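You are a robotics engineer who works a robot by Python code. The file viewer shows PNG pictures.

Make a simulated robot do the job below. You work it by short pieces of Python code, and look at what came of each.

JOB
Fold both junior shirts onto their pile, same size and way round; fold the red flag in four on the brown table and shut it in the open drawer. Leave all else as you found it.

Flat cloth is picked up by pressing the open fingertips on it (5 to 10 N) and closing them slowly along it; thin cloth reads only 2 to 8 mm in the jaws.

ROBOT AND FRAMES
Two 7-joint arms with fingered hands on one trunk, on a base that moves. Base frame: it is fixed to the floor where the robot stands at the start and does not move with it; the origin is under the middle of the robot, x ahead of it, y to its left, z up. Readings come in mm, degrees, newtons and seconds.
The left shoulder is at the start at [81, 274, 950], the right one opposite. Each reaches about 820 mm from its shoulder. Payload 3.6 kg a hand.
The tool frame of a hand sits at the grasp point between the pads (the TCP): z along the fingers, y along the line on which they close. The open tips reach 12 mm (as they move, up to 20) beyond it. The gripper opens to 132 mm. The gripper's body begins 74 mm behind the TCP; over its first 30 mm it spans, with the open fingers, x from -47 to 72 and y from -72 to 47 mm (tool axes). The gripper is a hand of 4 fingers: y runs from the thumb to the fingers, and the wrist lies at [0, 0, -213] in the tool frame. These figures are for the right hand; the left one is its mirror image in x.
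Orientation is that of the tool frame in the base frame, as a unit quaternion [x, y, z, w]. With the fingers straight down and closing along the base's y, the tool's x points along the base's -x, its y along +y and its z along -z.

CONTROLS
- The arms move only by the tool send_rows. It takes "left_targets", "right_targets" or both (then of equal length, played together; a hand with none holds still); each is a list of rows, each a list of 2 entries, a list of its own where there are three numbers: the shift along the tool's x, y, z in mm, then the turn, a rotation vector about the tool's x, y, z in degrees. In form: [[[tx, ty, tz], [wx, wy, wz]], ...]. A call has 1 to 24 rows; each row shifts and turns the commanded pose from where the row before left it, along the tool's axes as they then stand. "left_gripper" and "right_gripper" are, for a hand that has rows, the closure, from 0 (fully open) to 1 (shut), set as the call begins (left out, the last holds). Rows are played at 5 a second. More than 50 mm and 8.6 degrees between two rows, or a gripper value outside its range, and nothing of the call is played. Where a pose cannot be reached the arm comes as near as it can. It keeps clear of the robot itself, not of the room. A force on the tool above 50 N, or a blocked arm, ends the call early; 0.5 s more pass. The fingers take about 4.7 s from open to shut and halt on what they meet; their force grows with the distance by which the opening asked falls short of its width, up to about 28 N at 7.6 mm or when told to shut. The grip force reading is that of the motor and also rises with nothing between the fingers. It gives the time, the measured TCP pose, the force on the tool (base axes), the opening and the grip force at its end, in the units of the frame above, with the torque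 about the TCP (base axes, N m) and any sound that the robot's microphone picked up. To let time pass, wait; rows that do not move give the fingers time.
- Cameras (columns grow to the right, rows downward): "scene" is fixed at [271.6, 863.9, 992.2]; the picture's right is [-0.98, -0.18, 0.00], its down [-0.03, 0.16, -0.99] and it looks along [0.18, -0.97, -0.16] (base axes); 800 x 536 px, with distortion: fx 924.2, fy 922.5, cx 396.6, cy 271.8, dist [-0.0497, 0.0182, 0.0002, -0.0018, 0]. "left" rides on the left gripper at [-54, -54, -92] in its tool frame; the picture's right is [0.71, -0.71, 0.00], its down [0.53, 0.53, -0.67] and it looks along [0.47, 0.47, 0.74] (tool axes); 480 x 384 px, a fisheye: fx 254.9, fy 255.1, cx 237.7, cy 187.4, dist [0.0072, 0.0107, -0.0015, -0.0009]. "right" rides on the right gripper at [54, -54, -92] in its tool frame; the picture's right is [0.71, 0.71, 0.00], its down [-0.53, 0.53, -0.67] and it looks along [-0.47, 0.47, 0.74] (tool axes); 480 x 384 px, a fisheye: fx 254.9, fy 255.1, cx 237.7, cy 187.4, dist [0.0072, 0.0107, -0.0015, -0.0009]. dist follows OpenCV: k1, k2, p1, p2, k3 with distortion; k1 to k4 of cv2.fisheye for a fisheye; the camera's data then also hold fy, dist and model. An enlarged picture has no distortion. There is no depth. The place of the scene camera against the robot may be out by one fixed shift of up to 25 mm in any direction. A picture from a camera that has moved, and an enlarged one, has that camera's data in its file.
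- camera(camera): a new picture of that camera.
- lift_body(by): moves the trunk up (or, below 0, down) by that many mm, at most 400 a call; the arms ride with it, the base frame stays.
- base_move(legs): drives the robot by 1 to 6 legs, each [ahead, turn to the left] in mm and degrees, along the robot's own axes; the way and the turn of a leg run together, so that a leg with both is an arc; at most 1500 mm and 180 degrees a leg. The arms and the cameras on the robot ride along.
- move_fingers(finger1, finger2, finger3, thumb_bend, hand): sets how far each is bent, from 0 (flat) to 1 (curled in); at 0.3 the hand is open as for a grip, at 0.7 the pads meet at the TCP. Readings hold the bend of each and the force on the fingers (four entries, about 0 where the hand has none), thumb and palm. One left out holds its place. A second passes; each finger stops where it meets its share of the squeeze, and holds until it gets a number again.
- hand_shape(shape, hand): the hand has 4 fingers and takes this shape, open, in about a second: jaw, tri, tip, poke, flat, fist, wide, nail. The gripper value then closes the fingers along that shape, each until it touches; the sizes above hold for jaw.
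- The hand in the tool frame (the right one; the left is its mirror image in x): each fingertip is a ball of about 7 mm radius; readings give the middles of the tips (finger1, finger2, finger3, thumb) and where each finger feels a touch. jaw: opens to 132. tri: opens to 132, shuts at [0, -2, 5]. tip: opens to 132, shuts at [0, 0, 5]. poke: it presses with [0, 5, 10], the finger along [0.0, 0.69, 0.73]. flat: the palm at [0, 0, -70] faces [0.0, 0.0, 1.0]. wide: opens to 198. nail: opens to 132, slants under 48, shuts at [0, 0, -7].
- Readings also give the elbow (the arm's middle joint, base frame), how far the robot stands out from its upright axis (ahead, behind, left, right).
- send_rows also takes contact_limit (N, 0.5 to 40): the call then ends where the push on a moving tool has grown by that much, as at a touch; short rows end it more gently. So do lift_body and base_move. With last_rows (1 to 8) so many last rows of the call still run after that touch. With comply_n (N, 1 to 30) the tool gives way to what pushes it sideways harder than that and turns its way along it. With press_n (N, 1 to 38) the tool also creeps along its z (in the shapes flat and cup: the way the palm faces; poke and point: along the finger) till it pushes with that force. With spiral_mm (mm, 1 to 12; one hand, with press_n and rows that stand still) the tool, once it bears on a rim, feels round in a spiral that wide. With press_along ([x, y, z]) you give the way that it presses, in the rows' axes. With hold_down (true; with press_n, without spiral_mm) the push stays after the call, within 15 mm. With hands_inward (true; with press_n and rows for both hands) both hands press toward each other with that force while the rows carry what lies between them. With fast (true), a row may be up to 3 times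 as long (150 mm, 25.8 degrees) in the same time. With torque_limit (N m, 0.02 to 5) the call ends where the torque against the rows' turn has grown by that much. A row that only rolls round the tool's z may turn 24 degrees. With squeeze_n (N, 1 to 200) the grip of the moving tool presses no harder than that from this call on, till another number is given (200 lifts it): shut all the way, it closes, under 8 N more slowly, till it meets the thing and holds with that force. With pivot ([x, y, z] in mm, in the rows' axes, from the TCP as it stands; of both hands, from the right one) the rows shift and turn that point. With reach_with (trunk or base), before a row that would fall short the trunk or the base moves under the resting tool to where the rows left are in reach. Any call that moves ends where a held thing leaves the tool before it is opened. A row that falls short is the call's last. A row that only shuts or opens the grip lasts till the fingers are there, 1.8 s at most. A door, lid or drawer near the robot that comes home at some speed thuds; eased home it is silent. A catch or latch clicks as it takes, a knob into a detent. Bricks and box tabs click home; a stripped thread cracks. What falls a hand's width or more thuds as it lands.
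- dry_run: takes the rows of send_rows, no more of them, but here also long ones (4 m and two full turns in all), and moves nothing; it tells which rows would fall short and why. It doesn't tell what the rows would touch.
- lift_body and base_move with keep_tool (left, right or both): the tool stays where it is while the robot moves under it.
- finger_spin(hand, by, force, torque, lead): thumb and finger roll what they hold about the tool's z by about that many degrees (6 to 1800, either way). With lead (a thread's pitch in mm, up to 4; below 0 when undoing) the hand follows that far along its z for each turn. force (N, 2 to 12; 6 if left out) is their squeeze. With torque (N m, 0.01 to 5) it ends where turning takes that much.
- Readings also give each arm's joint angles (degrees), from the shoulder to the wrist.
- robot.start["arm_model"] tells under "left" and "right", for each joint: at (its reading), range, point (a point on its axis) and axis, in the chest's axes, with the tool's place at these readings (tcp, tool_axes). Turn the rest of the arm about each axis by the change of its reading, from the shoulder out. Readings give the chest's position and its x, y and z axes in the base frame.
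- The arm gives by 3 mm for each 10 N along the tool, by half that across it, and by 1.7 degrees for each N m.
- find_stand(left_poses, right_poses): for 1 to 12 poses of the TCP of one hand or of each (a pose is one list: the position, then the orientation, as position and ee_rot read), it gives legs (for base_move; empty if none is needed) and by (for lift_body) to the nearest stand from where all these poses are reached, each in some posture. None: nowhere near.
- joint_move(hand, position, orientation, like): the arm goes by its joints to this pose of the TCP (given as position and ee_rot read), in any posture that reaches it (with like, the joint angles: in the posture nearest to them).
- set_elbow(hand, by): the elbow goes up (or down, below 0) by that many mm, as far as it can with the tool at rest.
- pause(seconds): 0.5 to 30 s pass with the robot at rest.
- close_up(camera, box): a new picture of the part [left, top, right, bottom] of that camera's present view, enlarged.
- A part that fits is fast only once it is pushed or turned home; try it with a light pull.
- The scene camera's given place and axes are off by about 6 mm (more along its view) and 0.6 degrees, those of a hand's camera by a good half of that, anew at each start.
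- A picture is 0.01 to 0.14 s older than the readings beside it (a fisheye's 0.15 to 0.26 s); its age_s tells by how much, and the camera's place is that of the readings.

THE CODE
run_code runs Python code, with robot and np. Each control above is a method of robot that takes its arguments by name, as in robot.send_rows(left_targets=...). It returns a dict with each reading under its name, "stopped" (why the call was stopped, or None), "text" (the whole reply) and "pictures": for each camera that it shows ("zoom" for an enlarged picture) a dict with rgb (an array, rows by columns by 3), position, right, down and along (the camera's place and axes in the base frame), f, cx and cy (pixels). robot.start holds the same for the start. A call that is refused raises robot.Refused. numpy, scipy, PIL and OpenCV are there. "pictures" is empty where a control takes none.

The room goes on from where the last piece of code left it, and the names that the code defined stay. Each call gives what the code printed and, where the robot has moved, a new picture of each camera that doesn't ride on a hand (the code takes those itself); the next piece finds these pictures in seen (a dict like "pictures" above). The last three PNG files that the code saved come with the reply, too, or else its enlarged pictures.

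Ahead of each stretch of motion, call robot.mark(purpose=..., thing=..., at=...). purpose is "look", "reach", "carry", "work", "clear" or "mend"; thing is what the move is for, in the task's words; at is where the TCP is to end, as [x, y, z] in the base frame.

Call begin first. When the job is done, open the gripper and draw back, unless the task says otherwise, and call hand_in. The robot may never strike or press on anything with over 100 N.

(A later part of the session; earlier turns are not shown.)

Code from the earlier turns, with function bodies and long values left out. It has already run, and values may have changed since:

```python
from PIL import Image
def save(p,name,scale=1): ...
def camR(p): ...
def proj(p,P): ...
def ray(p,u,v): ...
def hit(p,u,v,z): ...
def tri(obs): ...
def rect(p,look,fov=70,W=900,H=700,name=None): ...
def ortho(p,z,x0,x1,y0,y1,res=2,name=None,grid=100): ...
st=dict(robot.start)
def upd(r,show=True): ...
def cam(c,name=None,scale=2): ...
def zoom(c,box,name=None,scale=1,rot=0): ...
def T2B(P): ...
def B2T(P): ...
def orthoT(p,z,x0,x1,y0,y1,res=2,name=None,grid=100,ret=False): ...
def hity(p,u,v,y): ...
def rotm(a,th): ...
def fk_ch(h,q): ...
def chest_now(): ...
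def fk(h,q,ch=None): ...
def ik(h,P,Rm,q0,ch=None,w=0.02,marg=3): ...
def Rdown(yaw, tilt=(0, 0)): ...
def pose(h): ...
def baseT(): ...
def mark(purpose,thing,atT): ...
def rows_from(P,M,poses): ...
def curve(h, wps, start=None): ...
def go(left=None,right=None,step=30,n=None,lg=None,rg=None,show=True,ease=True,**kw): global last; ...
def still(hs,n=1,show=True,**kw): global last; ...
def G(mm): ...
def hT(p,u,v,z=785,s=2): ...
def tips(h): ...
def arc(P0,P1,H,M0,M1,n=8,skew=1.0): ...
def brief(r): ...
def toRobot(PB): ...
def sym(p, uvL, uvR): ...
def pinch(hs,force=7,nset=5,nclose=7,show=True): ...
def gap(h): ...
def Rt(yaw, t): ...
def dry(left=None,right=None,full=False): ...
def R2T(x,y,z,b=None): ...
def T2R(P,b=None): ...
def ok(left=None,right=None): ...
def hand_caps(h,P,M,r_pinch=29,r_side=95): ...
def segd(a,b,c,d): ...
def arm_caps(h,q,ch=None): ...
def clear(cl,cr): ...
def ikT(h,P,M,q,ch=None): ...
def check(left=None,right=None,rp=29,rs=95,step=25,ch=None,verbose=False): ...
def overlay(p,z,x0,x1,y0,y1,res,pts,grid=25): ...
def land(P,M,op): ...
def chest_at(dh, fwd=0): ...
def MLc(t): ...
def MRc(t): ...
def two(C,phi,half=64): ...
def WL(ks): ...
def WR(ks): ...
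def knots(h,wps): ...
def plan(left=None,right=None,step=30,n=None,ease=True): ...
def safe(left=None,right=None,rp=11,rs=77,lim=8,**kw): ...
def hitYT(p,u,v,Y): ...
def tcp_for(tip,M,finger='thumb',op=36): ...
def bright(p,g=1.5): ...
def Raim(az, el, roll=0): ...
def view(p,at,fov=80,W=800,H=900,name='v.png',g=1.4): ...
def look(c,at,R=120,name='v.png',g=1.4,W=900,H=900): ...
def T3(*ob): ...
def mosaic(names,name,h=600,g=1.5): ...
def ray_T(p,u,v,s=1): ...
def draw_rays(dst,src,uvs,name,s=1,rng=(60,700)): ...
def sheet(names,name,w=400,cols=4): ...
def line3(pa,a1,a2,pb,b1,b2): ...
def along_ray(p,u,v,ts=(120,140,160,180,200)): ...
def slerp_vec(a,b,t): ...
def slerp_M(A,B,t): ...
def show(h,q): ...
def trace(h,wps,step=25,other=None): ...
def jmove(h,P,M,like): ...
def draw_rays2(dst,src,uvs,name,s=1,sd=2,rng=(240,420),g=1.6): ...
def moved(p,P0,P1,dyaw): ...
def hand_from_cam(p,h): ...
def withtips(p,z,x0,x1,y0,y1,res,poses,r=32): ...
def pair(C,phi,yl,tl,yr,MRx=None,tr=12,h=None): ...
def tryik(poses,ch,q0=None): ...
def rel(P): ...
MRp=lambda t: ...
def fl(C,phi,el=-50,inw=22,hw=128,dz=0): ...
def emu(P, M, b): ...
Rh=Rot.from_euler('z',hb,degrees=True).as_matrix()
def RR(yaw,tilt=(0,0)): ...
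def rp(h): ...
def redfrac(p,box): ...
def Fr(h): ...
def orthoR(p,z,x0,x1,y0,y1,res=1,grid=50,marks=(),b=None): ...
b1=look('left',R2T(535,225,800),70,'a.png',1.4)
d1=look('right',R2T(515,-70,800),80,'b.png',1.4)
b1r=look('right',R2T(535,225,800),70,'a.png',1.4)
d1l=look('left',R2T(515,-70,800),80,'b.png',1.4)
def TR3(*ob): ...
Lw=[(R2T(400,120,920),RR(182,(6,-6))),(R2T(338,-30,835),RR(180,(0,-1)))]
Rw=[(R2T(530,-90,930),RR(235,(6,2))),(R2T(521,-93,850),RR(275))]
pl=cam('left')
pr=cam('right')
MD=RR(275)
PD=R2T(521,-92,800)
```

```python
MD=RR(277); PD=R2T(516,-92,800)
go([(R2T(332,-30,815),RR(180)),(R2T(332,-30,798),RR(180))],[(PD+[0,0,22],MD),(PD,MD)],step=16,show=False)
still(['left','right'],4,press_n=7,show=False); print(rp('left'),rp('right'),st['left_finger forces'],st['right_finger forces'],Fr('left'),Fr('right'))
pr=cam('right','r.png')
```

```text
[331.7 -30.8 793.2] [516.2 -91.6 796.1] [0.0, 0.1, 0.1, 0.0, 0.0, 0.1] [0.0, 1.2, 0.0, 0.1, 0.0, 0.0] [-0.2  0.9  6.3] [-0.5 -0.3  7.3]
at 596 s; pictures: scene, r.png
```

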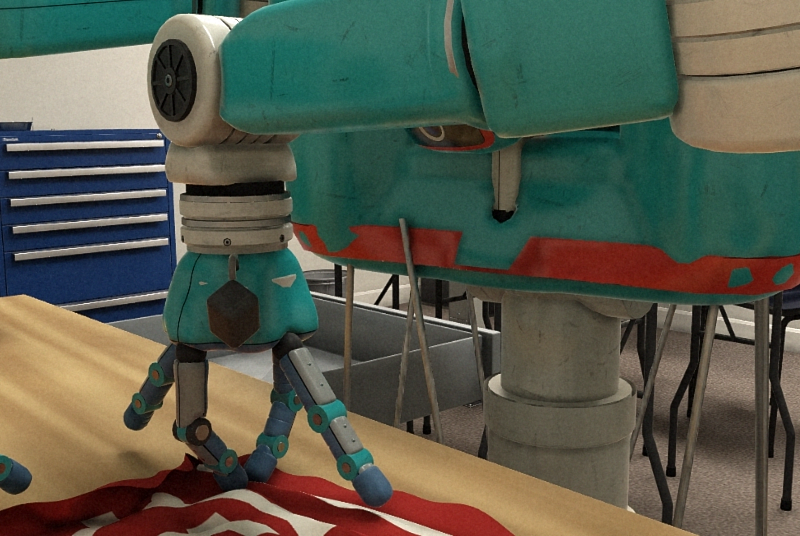

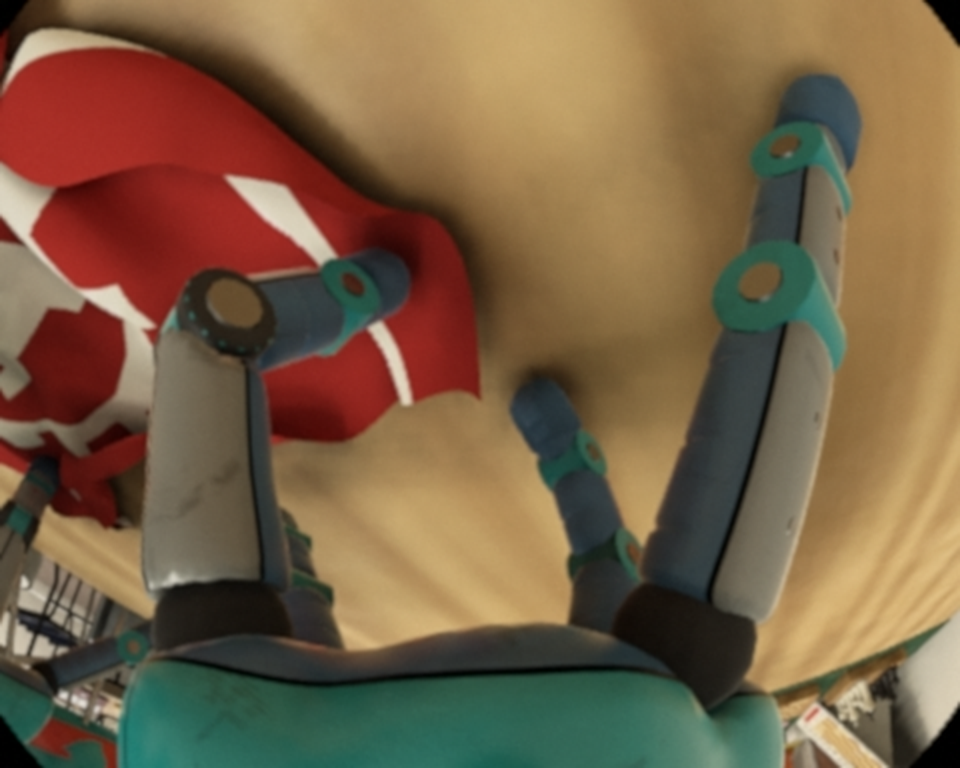

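```python
still(['right'],8,press_n=7.5,right_gripper=1,show=False)
still(['right'],1,show=False); print(gap('right'))
mark('work','red flag',R2T(600,-85,815))
go(right=[(R2T(530,-92,814),RR(277,(2,0)))],n=3,ease=False)
print(gap('right'),Fr('left'))
pr=cam('right','r.png')
```

```text
8.6
t=602.0 stop=None baseT=[-185.9  664.    11.6] chestz=1091.4
 left: T=[145.3 700.6 792.5] z_ax=[ 0.  0. -1.] y_ax=[-0.98 -0.2  -0.  ] F=[-0.7  0.1  4.4] open=3.5 ff=0.9 q=[79, 16, -78, 101, -105, 87, 100]
 right: T=[351.6 679.6 810.7] z_ax=[ 0.03  0.   -1.  ] y_ax=[ 0.32 -0.95  0.01] F=[-0.5 -0.1  0. ] open=0.0 ff=27.8 q=[84, 30, -80, 74, -94, 80, -36]
  >> stops so far: 1, the hardest at 52 N
8.0 [-0.7  0.2  4.4]
at 602 s; pictures: scene, r.png
```

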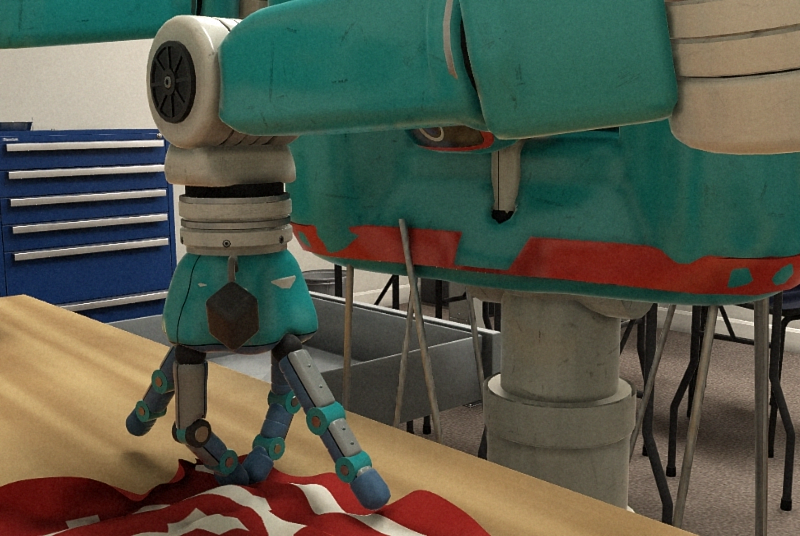

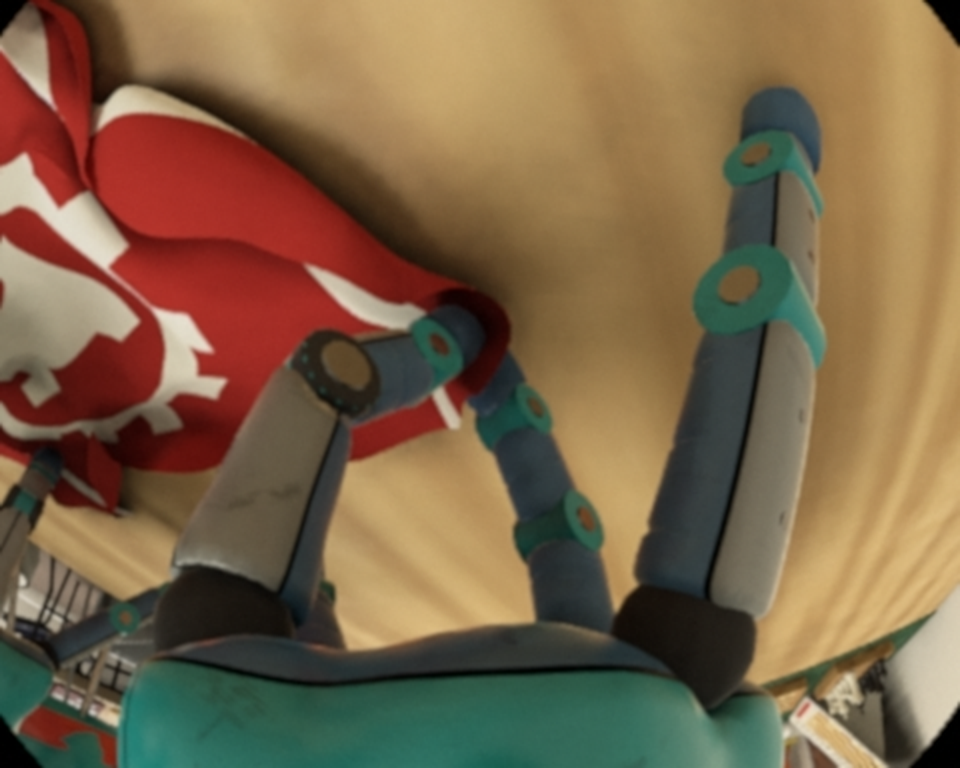

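```python
go(right=[(R2T(580,-66,812),RR(277,(-4,0)))],n=6,show=False)
print(rp('right'),Fr('right'),Fr('left'),gap('right'))
pr=cam('right','r.png'); pl=cam('left','l.png')
```

```text
[580.1 -66.4 811.4] [-1.1 -0.3 -0.1] [-0.2  0.7  5.4] 8.0
at 604 s; pictures: scene, r.png, l.png
```

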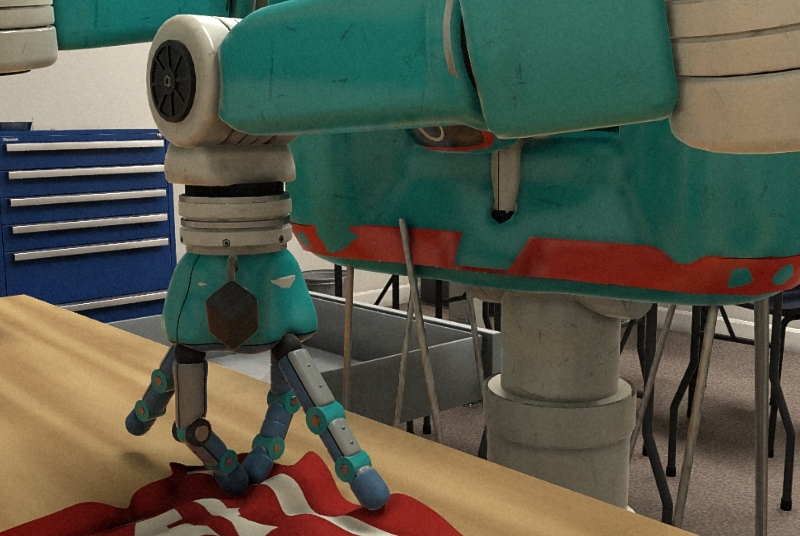

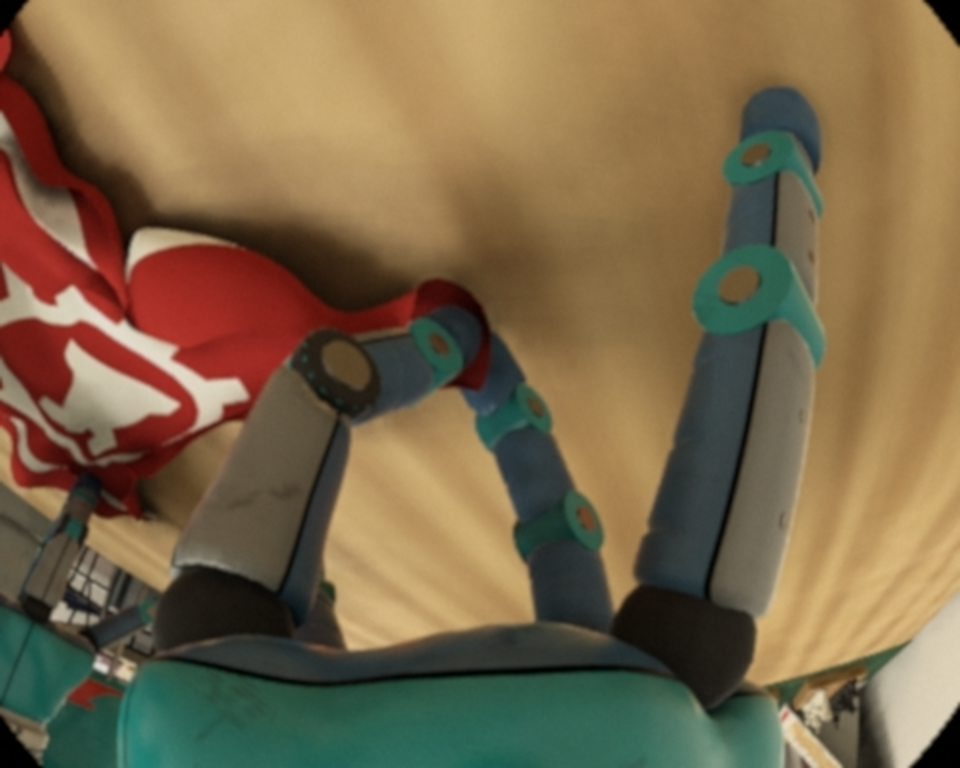

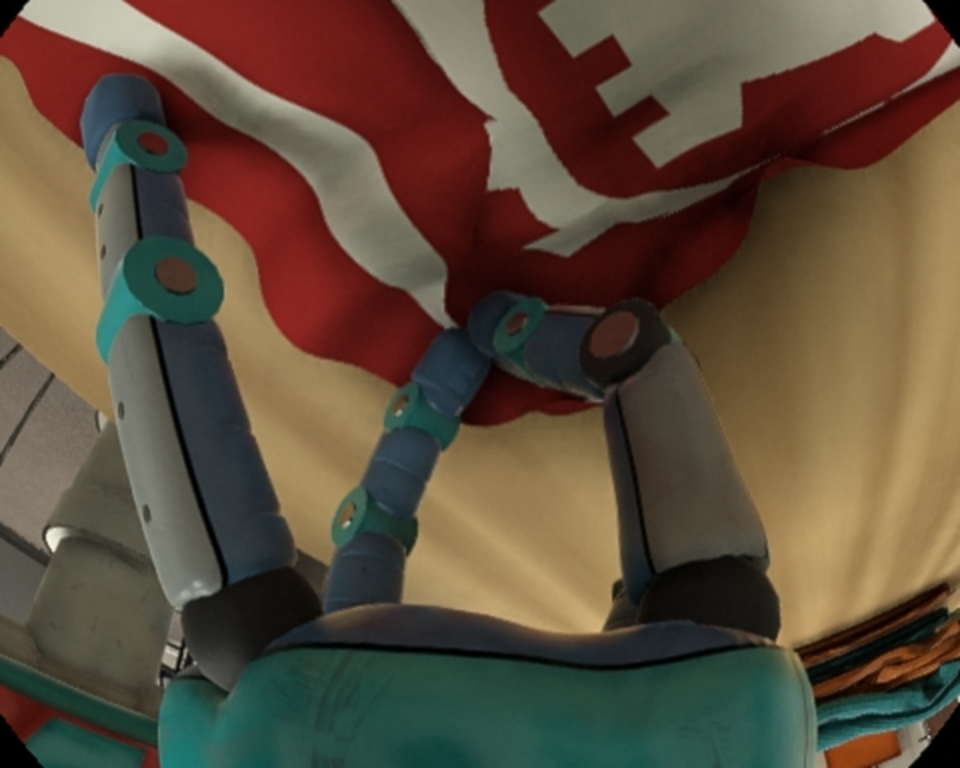

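```python
mark('reach','red flag',R2T(542,222,795))
Lw=[(R2T(335,-22,835),RR(180)),(R2T(440,150,920),RR(185,(6,0))),(R2T(520,235,900),RR(190,(6,0)))]
r=safe(left=Lw,rp=29,rs=95,step=30,lg=G(32))
pl=cam('left','l.png'); b2=look('left',R2T(540,225,795),70,'a.png',1.4); pr=cam('right','r.png')
```

```text
n 13 hands (95.6, 'thumb', 'sideB', 0) arms (93.0, 'wrist', 'fore', 0) ik err 0.0 q end {'left': [77, 55, -64, 94, -96, 89, 65], 'right': [87, 12, -78, 36, -88, 84, -57]}
[11 rows] every row is in reach
t=606.9 stop=None baseT=[-185.9  664.    11.6] chestz=1091.3
 left: T=[277.  998.9 898.1] z_ax=[ 0.1   0.02 -1.  ] y_ax=[-0.93 -0.36 -0.1 ] F=[-0.2  0.5  0.1] open=32.2 ff=0.0 q=[77, 55, -64, 94, -96, 89, 64]
 right: T=[396.2 715.3 811.1] z_ax=[-0.06 -0.01 -1.  ] y_ax=[ 0.32 -0.95 -0.01] F=[-0.3 -0.2  0.2] open=0.0 ff=27.7 q=[87, 12, -78, 36, -88, 84, -57]
  >> stops so far: 1, the hardest at 52 N
at 607 s; pictures: scene, l.png, a.png, r.png
```

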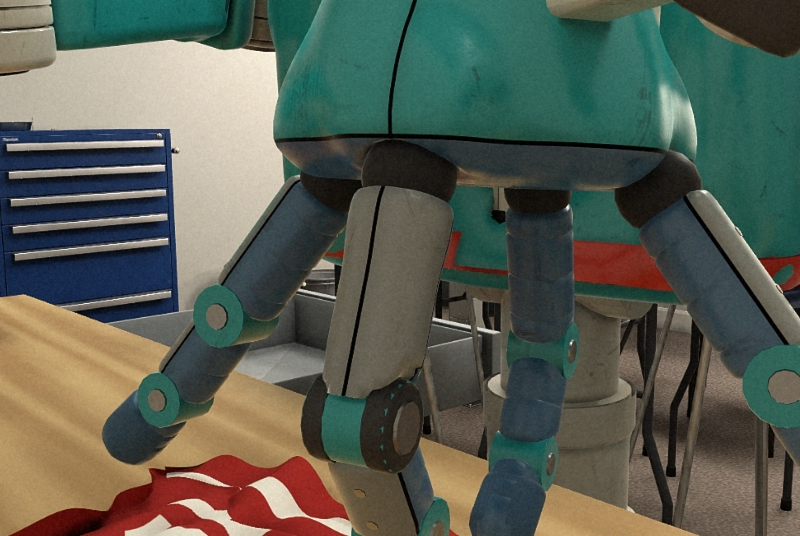

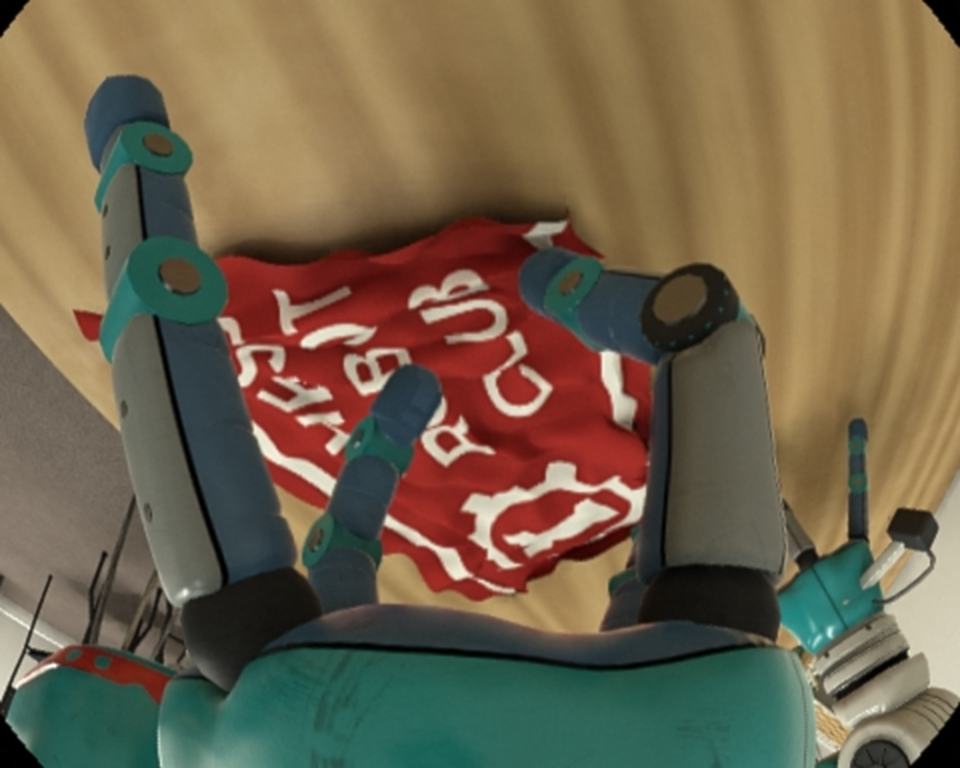

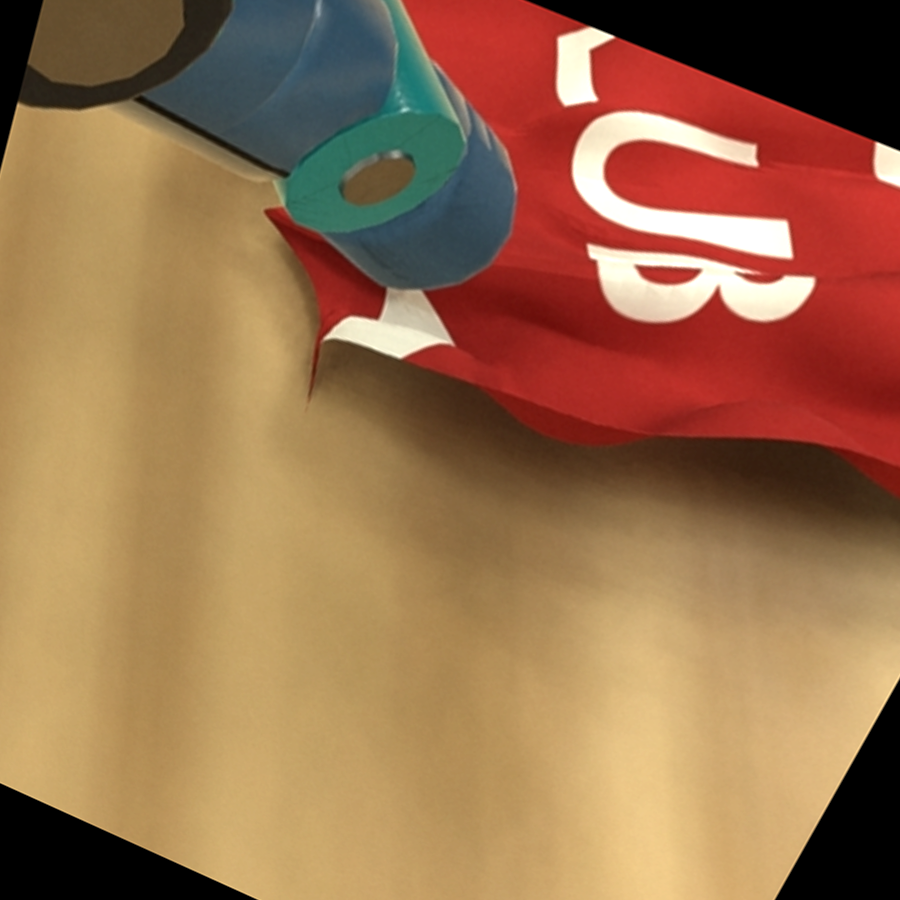

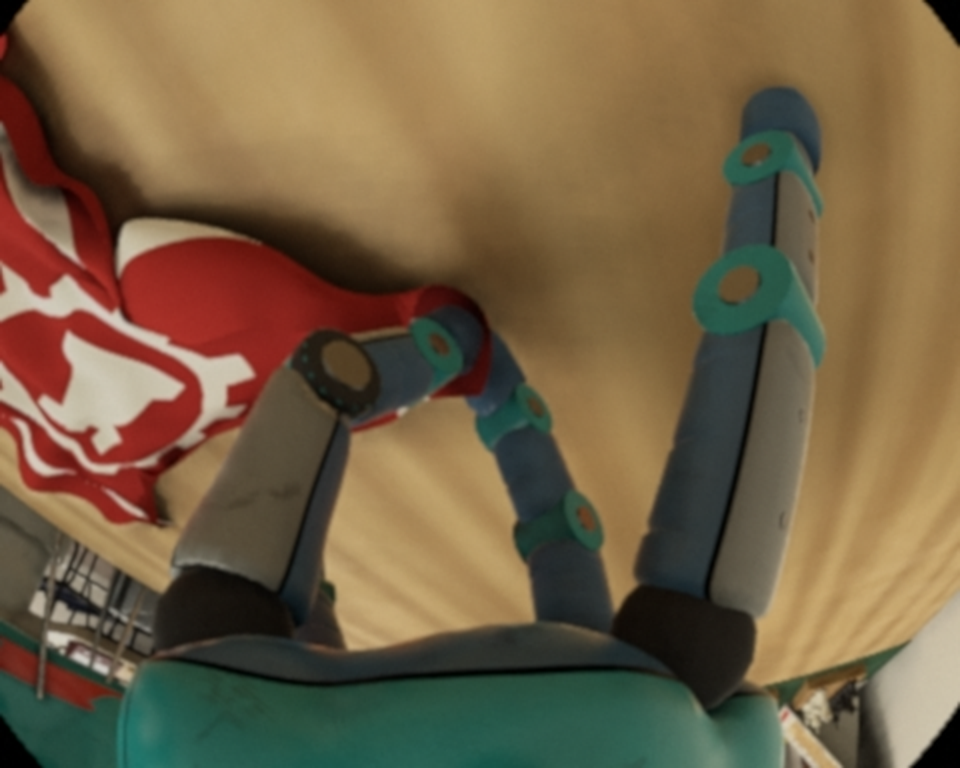

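```python
print('tip',T2R(hT(b2,307,410,786,1)).round(1),'stripe lo',T2R(hT(b2,322,339,797,1)).round(1),'hi',T2R(hT(b2,402,358,805,1)).round(1),'inner',T2R(hT(b2,455,345,791,1)).round(1),'spike',T2R(hT(b2,265,210,795,1)).round(1))
MB=RR(185,(0,0)); PB=R2T(550,222,798)
Image.fromarray(orthoR(pl,794,460,640,130,310,0.25,20,[(PB,MB,22)])).save('o.png')
```

```text
tip [560.7 209.7 786. ] stripe lo [556. 203. 797.] hi [544.7 212.5 805. ] inner [534.9 205.8 791. ] spike [560.9 176.5 795. ]
at 607 s; pictures: o.png
```

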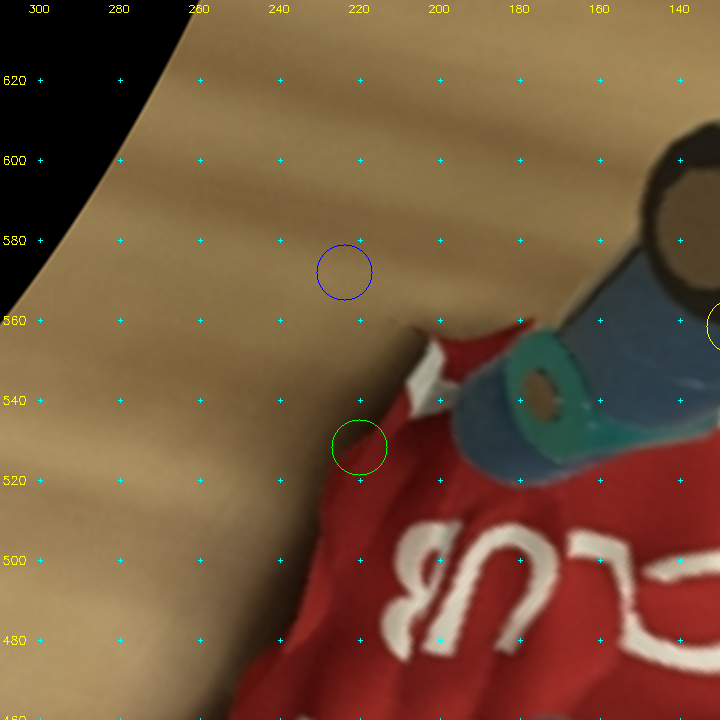

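```python
MB=RR(197,(-0.5,0)); PB=R2T(558,202,798)
go(left=[(PB+[0,0,35],MB),(PB,MB)],step=18,show=False)
still(['left'],4,press_n=7,show=False); print(rp('left'),st['left_finger forces'],Fr('left'))
pl=cam('left','l.png')
```

```text
[558.1 202.6 793.5] [0.1, 0.1, 0.0, 0.0, 3.4, 0.1] [-0.6  0.8  7.5]
at 610 s; pictures: scene, l.png
```

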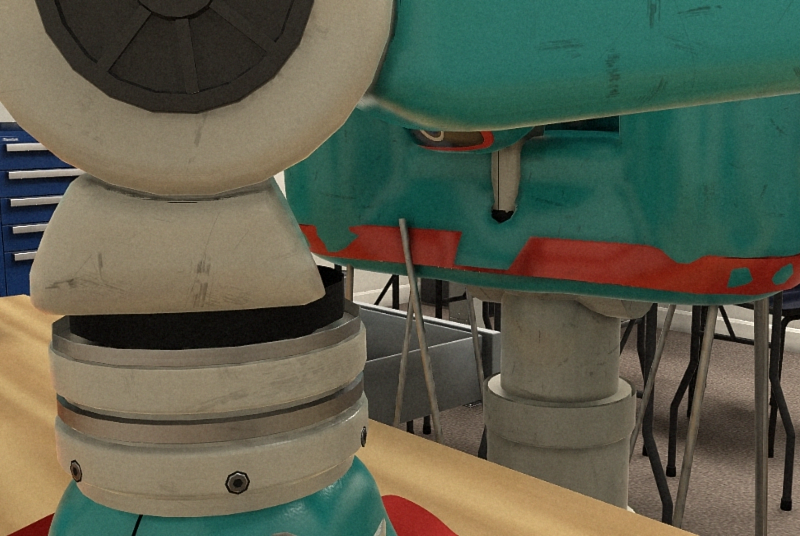

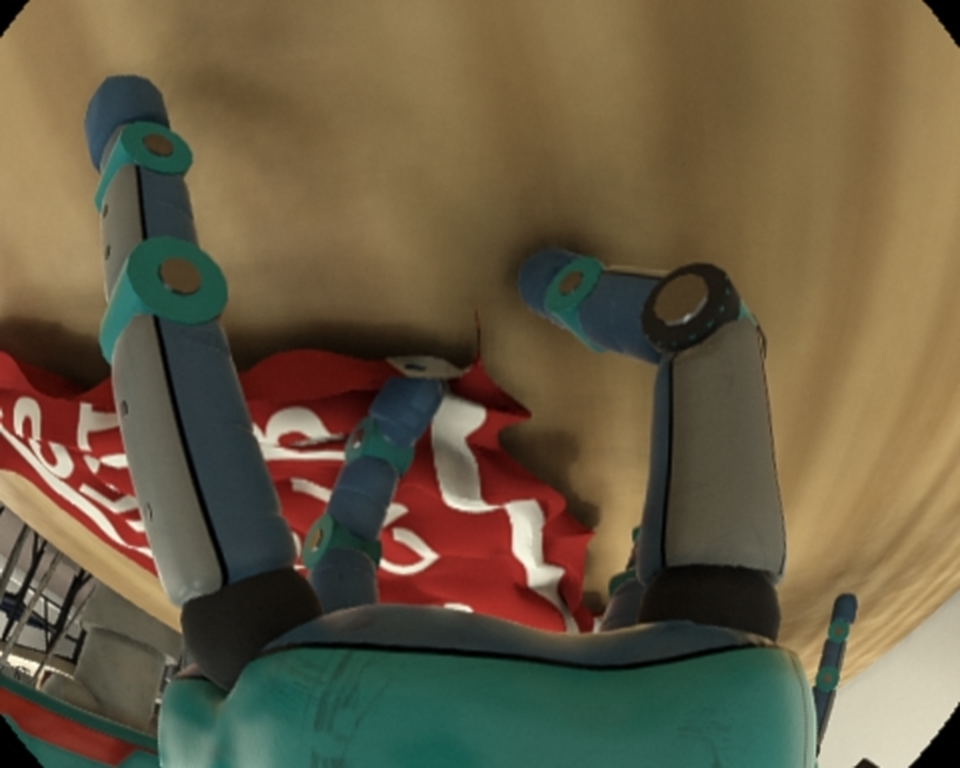

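```python
still(['left'],7,press_n=7,left_gripper=1,show=False)
still(['left'],1,show=False); print(gap('left'),st['left_finger_force'])
mark('work','red flag',R2T(570,325,830))
go(left=[(R2T(564,215,818),RR(195))],n=3,ease=False)
print(gap('left'))
pl=cam('left','l.png')
```

```text
7.1 28.2
t=614.9 stop=None baseT=[-185.9  664.    11.6] chestz=1091.2
 left: T=[323.3 988.  815.2] z_ax=[-0.  0. -1.] y_ax=[-0.89 -0.45  0.  ] F=[-0.4  0.1  0. ] open=0.0 ff=27.9 q=[75, 41, -68, 71, -98, 86, 59]
 right: T=[396.2 715.3 811.3] z_ax=[-0.06 -0.01 -1.  ] y_ax=[ 0.32 -0.95 -0.01] F=[-0.4 -0.   0.2] open=0.0 ff=27.8 q=[87, 12, -78, 36, -88, 84, -57]
  >> stops so far: 1, the hardest at 52 N
7.1
at 615 s; pictures: scene, l.png
```

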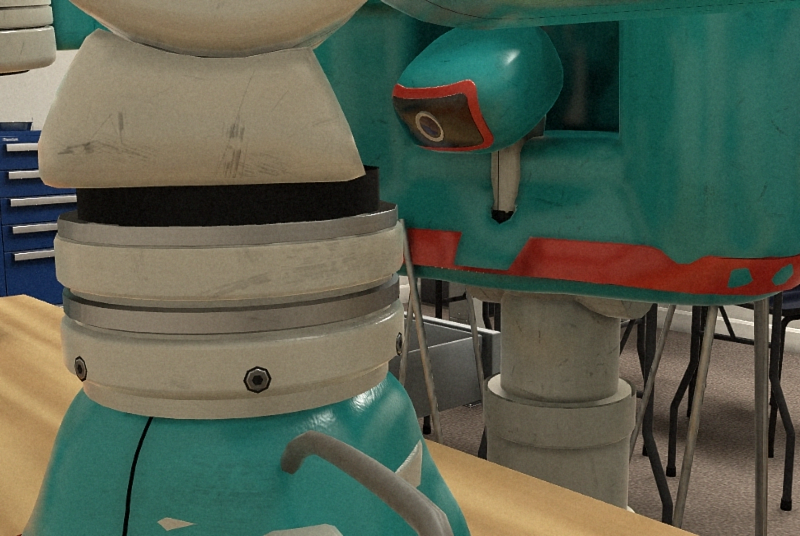

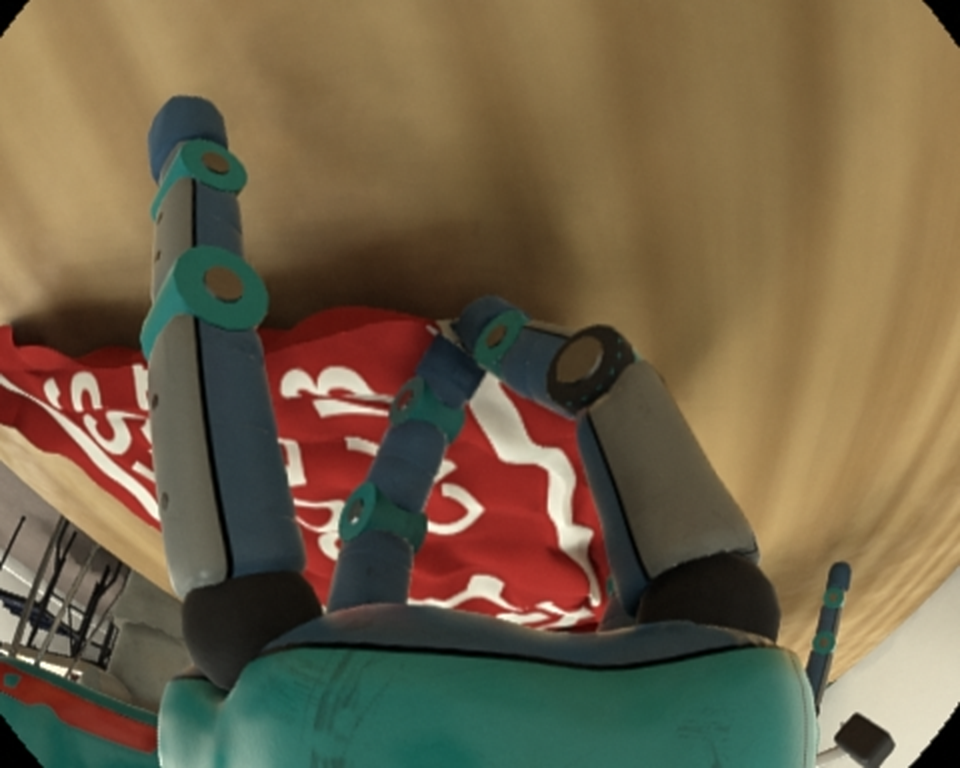

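```python
go([(R2T(572,298,822),RR(200,(0,-6)))],[(R2T(574,-78,822),RR(270,(0,6)))],n=6,show=False)
def sp(): return round(float(np.linalg.norm(pose('left')[0]-pose('right')[0])),1)
print(sp(),Fr('left'),Fr('right'),gap('left'),gap('right'))
pl=cam('left','l.png'); pr=cam('right','r.png')
```

```text
376.1 [-0.2  0.  -0.3] [-0.3  0.3  0. ] 7.1 8.0
at 617 s; pictures: scene, l.png, r.png
```

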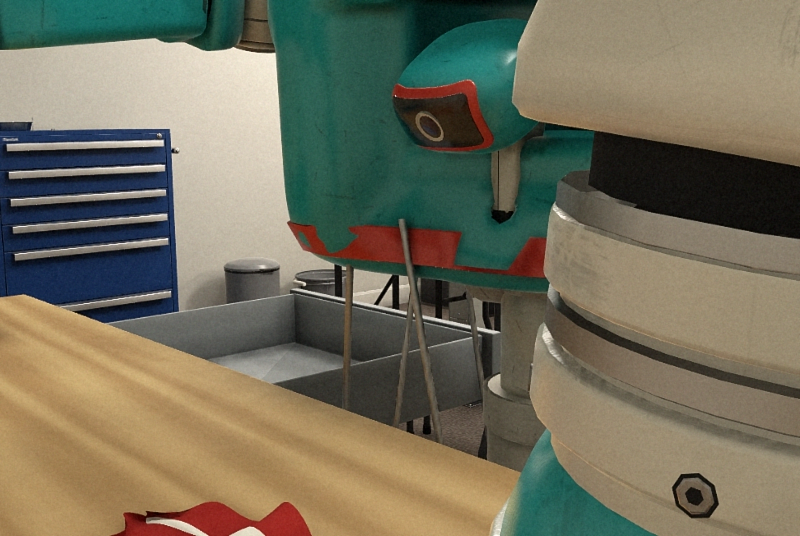

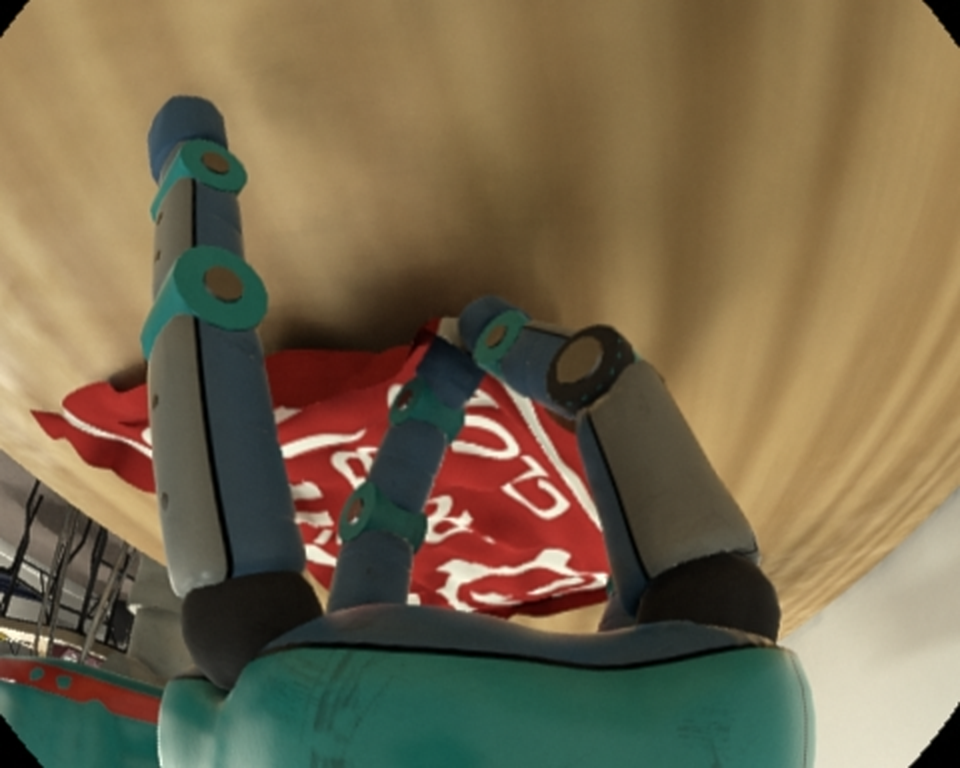

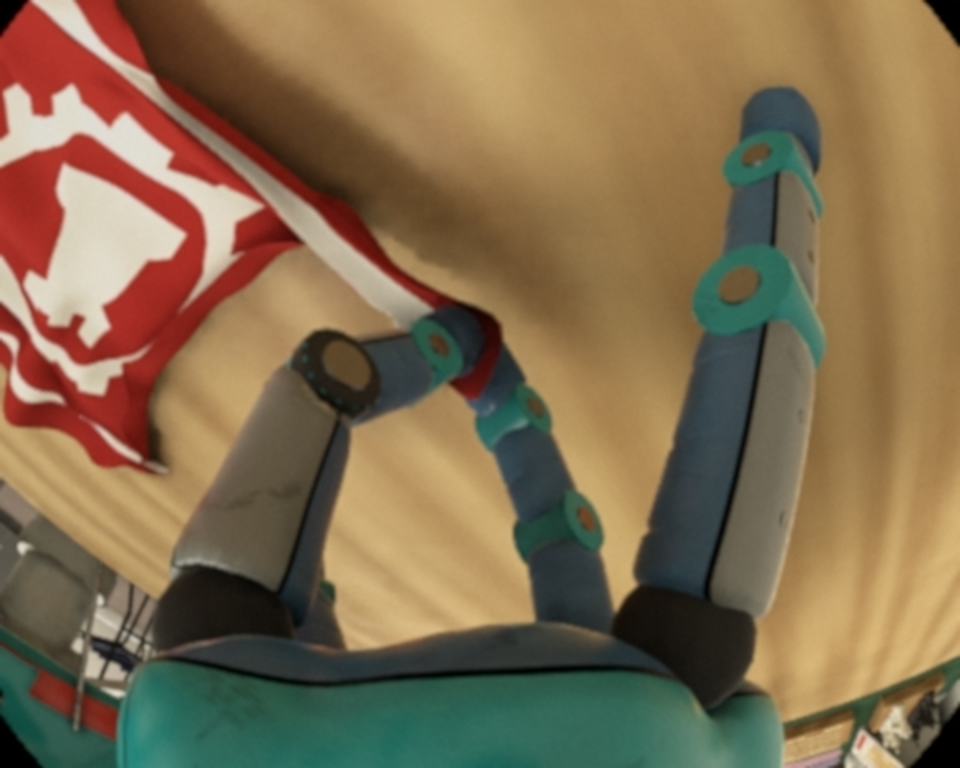

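```python
go([(R2T(545,308,885),RR(200,(0,-8)))],[(R2T(545,-88,885),RR(265,(0,8)))],n=5,show=False)
print(sp(),Fr('left'),Fr('right'),gap('left'),gap('right'))
pl=cam('left','l.png'); pr=cam('right','r.png')
Image.fromarray(np.vstack([orthoR(pl,790,290,620,-130,420,0.6),orthoR(pr,790,290,620,-130,420,0.6)])).save('o.png')
```

```text
395.3 [-0.4  0.  -0.4] [-0.3  0.4  0. ] 7.1 8.0
at 619 s; pictures: scene, l.png, r.png, o.png
```

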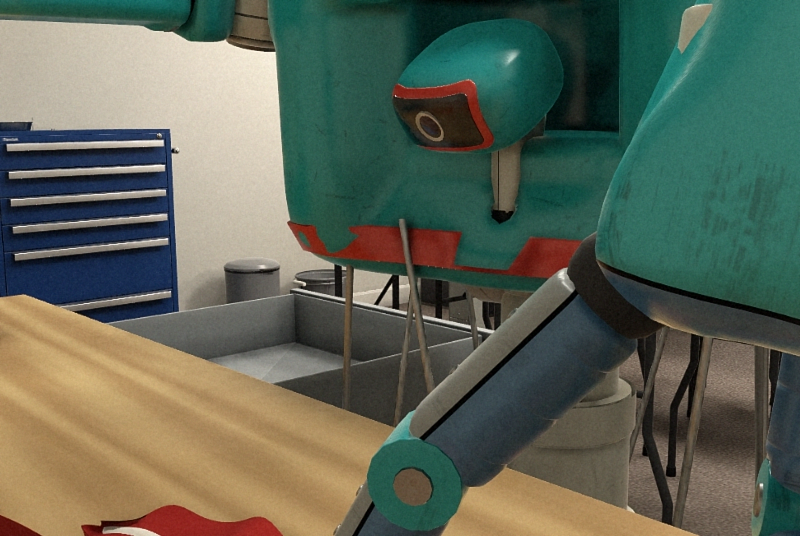

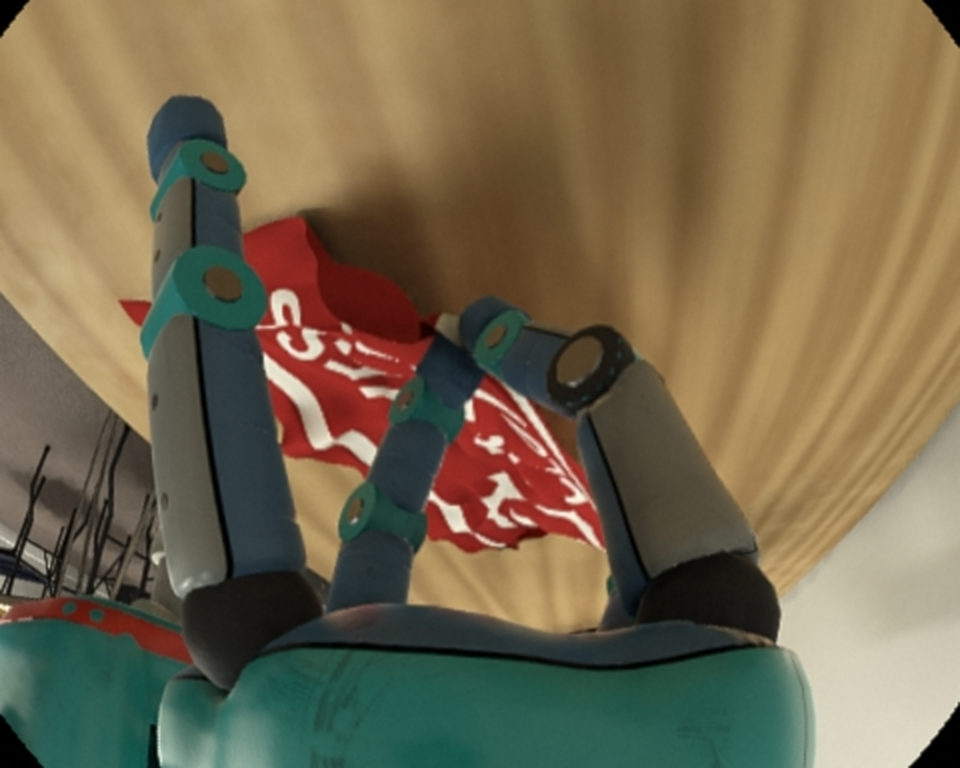

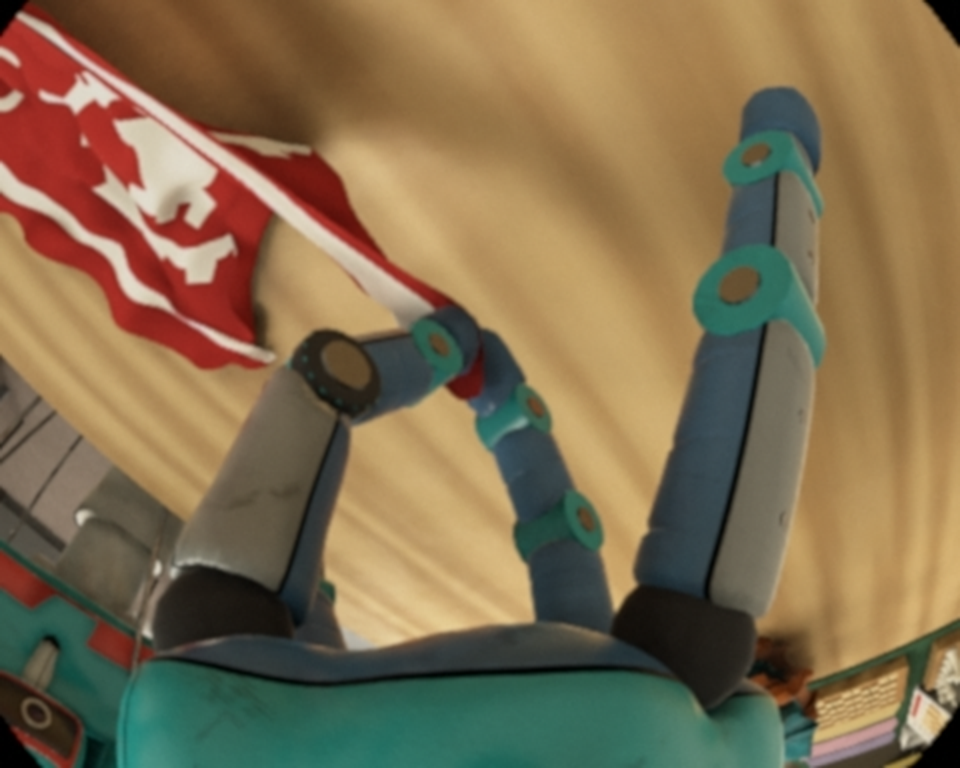

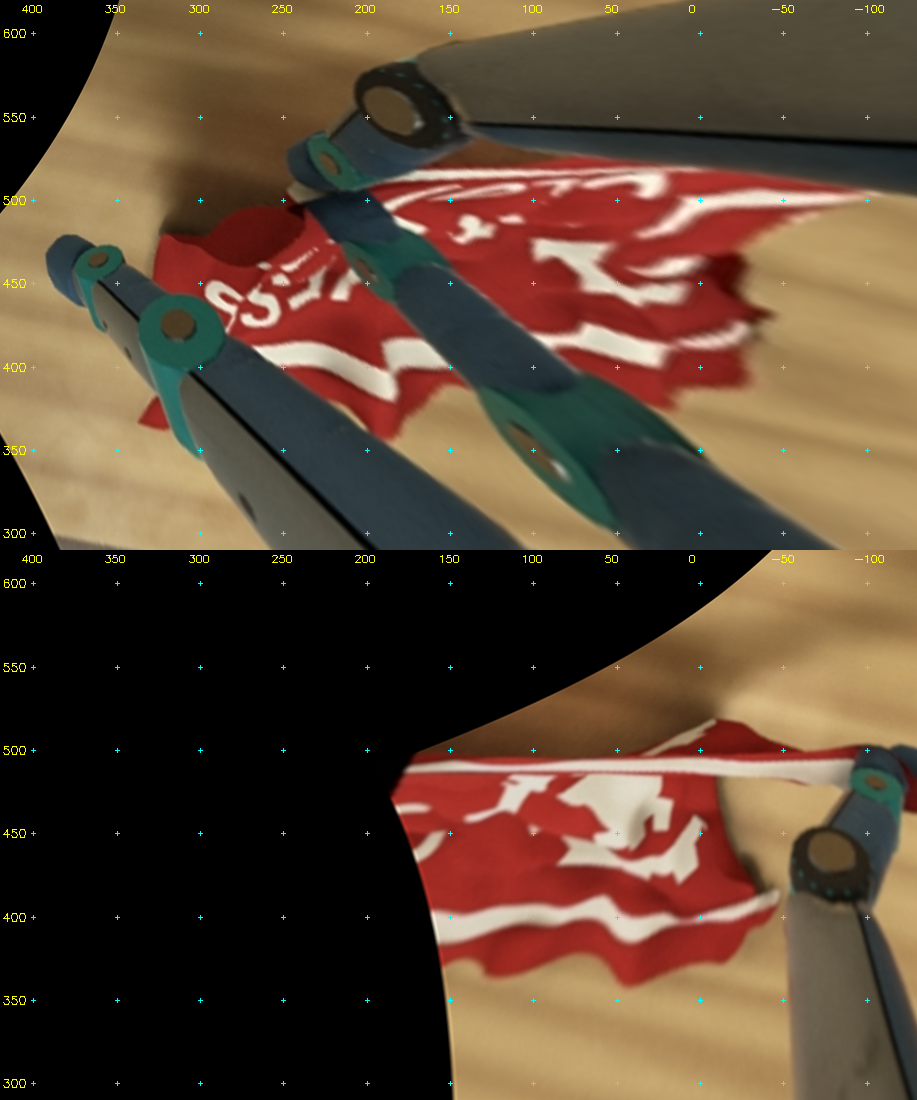

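```python
def RRt(yaw,t): return Rh@Rt(yaw,t)
mark('work','red flag',R2T(392,330,815))
Lw=[(R2T(485,322,893),RRt(196,-8)),(R2T(415,330,858),RRt(192,-18))]
Rw=[(R2T(480,-62,893),RRt(308,6)),(R2T(402,-40,858),RRt(342,16))]
r=safe(Lw,Rw,step=22)
print(sp(),gap('left'),gap('right'))
pl=cam('left','l.png'); pr=cam('right','r.png')
Image.fromarray(np.vstack([orthoR(pl,790,290,620,-130,420,0.6),orthoR(pr,790,290,620,-130,420,0.6)])).save('o.png')
```

```text
n 14 hands (192.0, 'sideA', 'cam', 9) arms (219.7, 'fore', 'cam', 11) ik err 0.0 q end {'left': [60, 81, -63, 130, -112, 77, 78], 'right': [93, 29, -85, 110, -105, 85, -61]}
[12 rows] every row is in reach
t=623.2 stop=None baseT=[-185.9  664.    11.6] chestz=1091.3
 left: T=[ 154.7 1071.   857.1] z_ax=[ 0.29  0.12 -0.95] y_ax=[-0.87 -0.38 -0.31] F=[-0.4  1.3  0.5] open=0.0 ff=28.1 q=[59, 81, -62, 130, -112, 77, 77]
 right: T=[215.6 705.7 857. ] z_ax=[ 0.27 -0.03 -0.96] y_ax=[ 0.96 -0.11  0.27] F=[-0.7 -0.3  0.1] open=0.0 ff=28.4 q=[93, 29, -85, 110, -105, 86, -60]
  >> stops so far: 1, the hardest at 52 N
370.4 7.1 8.0
at 624 s; pictures: scene, l.png, r.png, o.png
```

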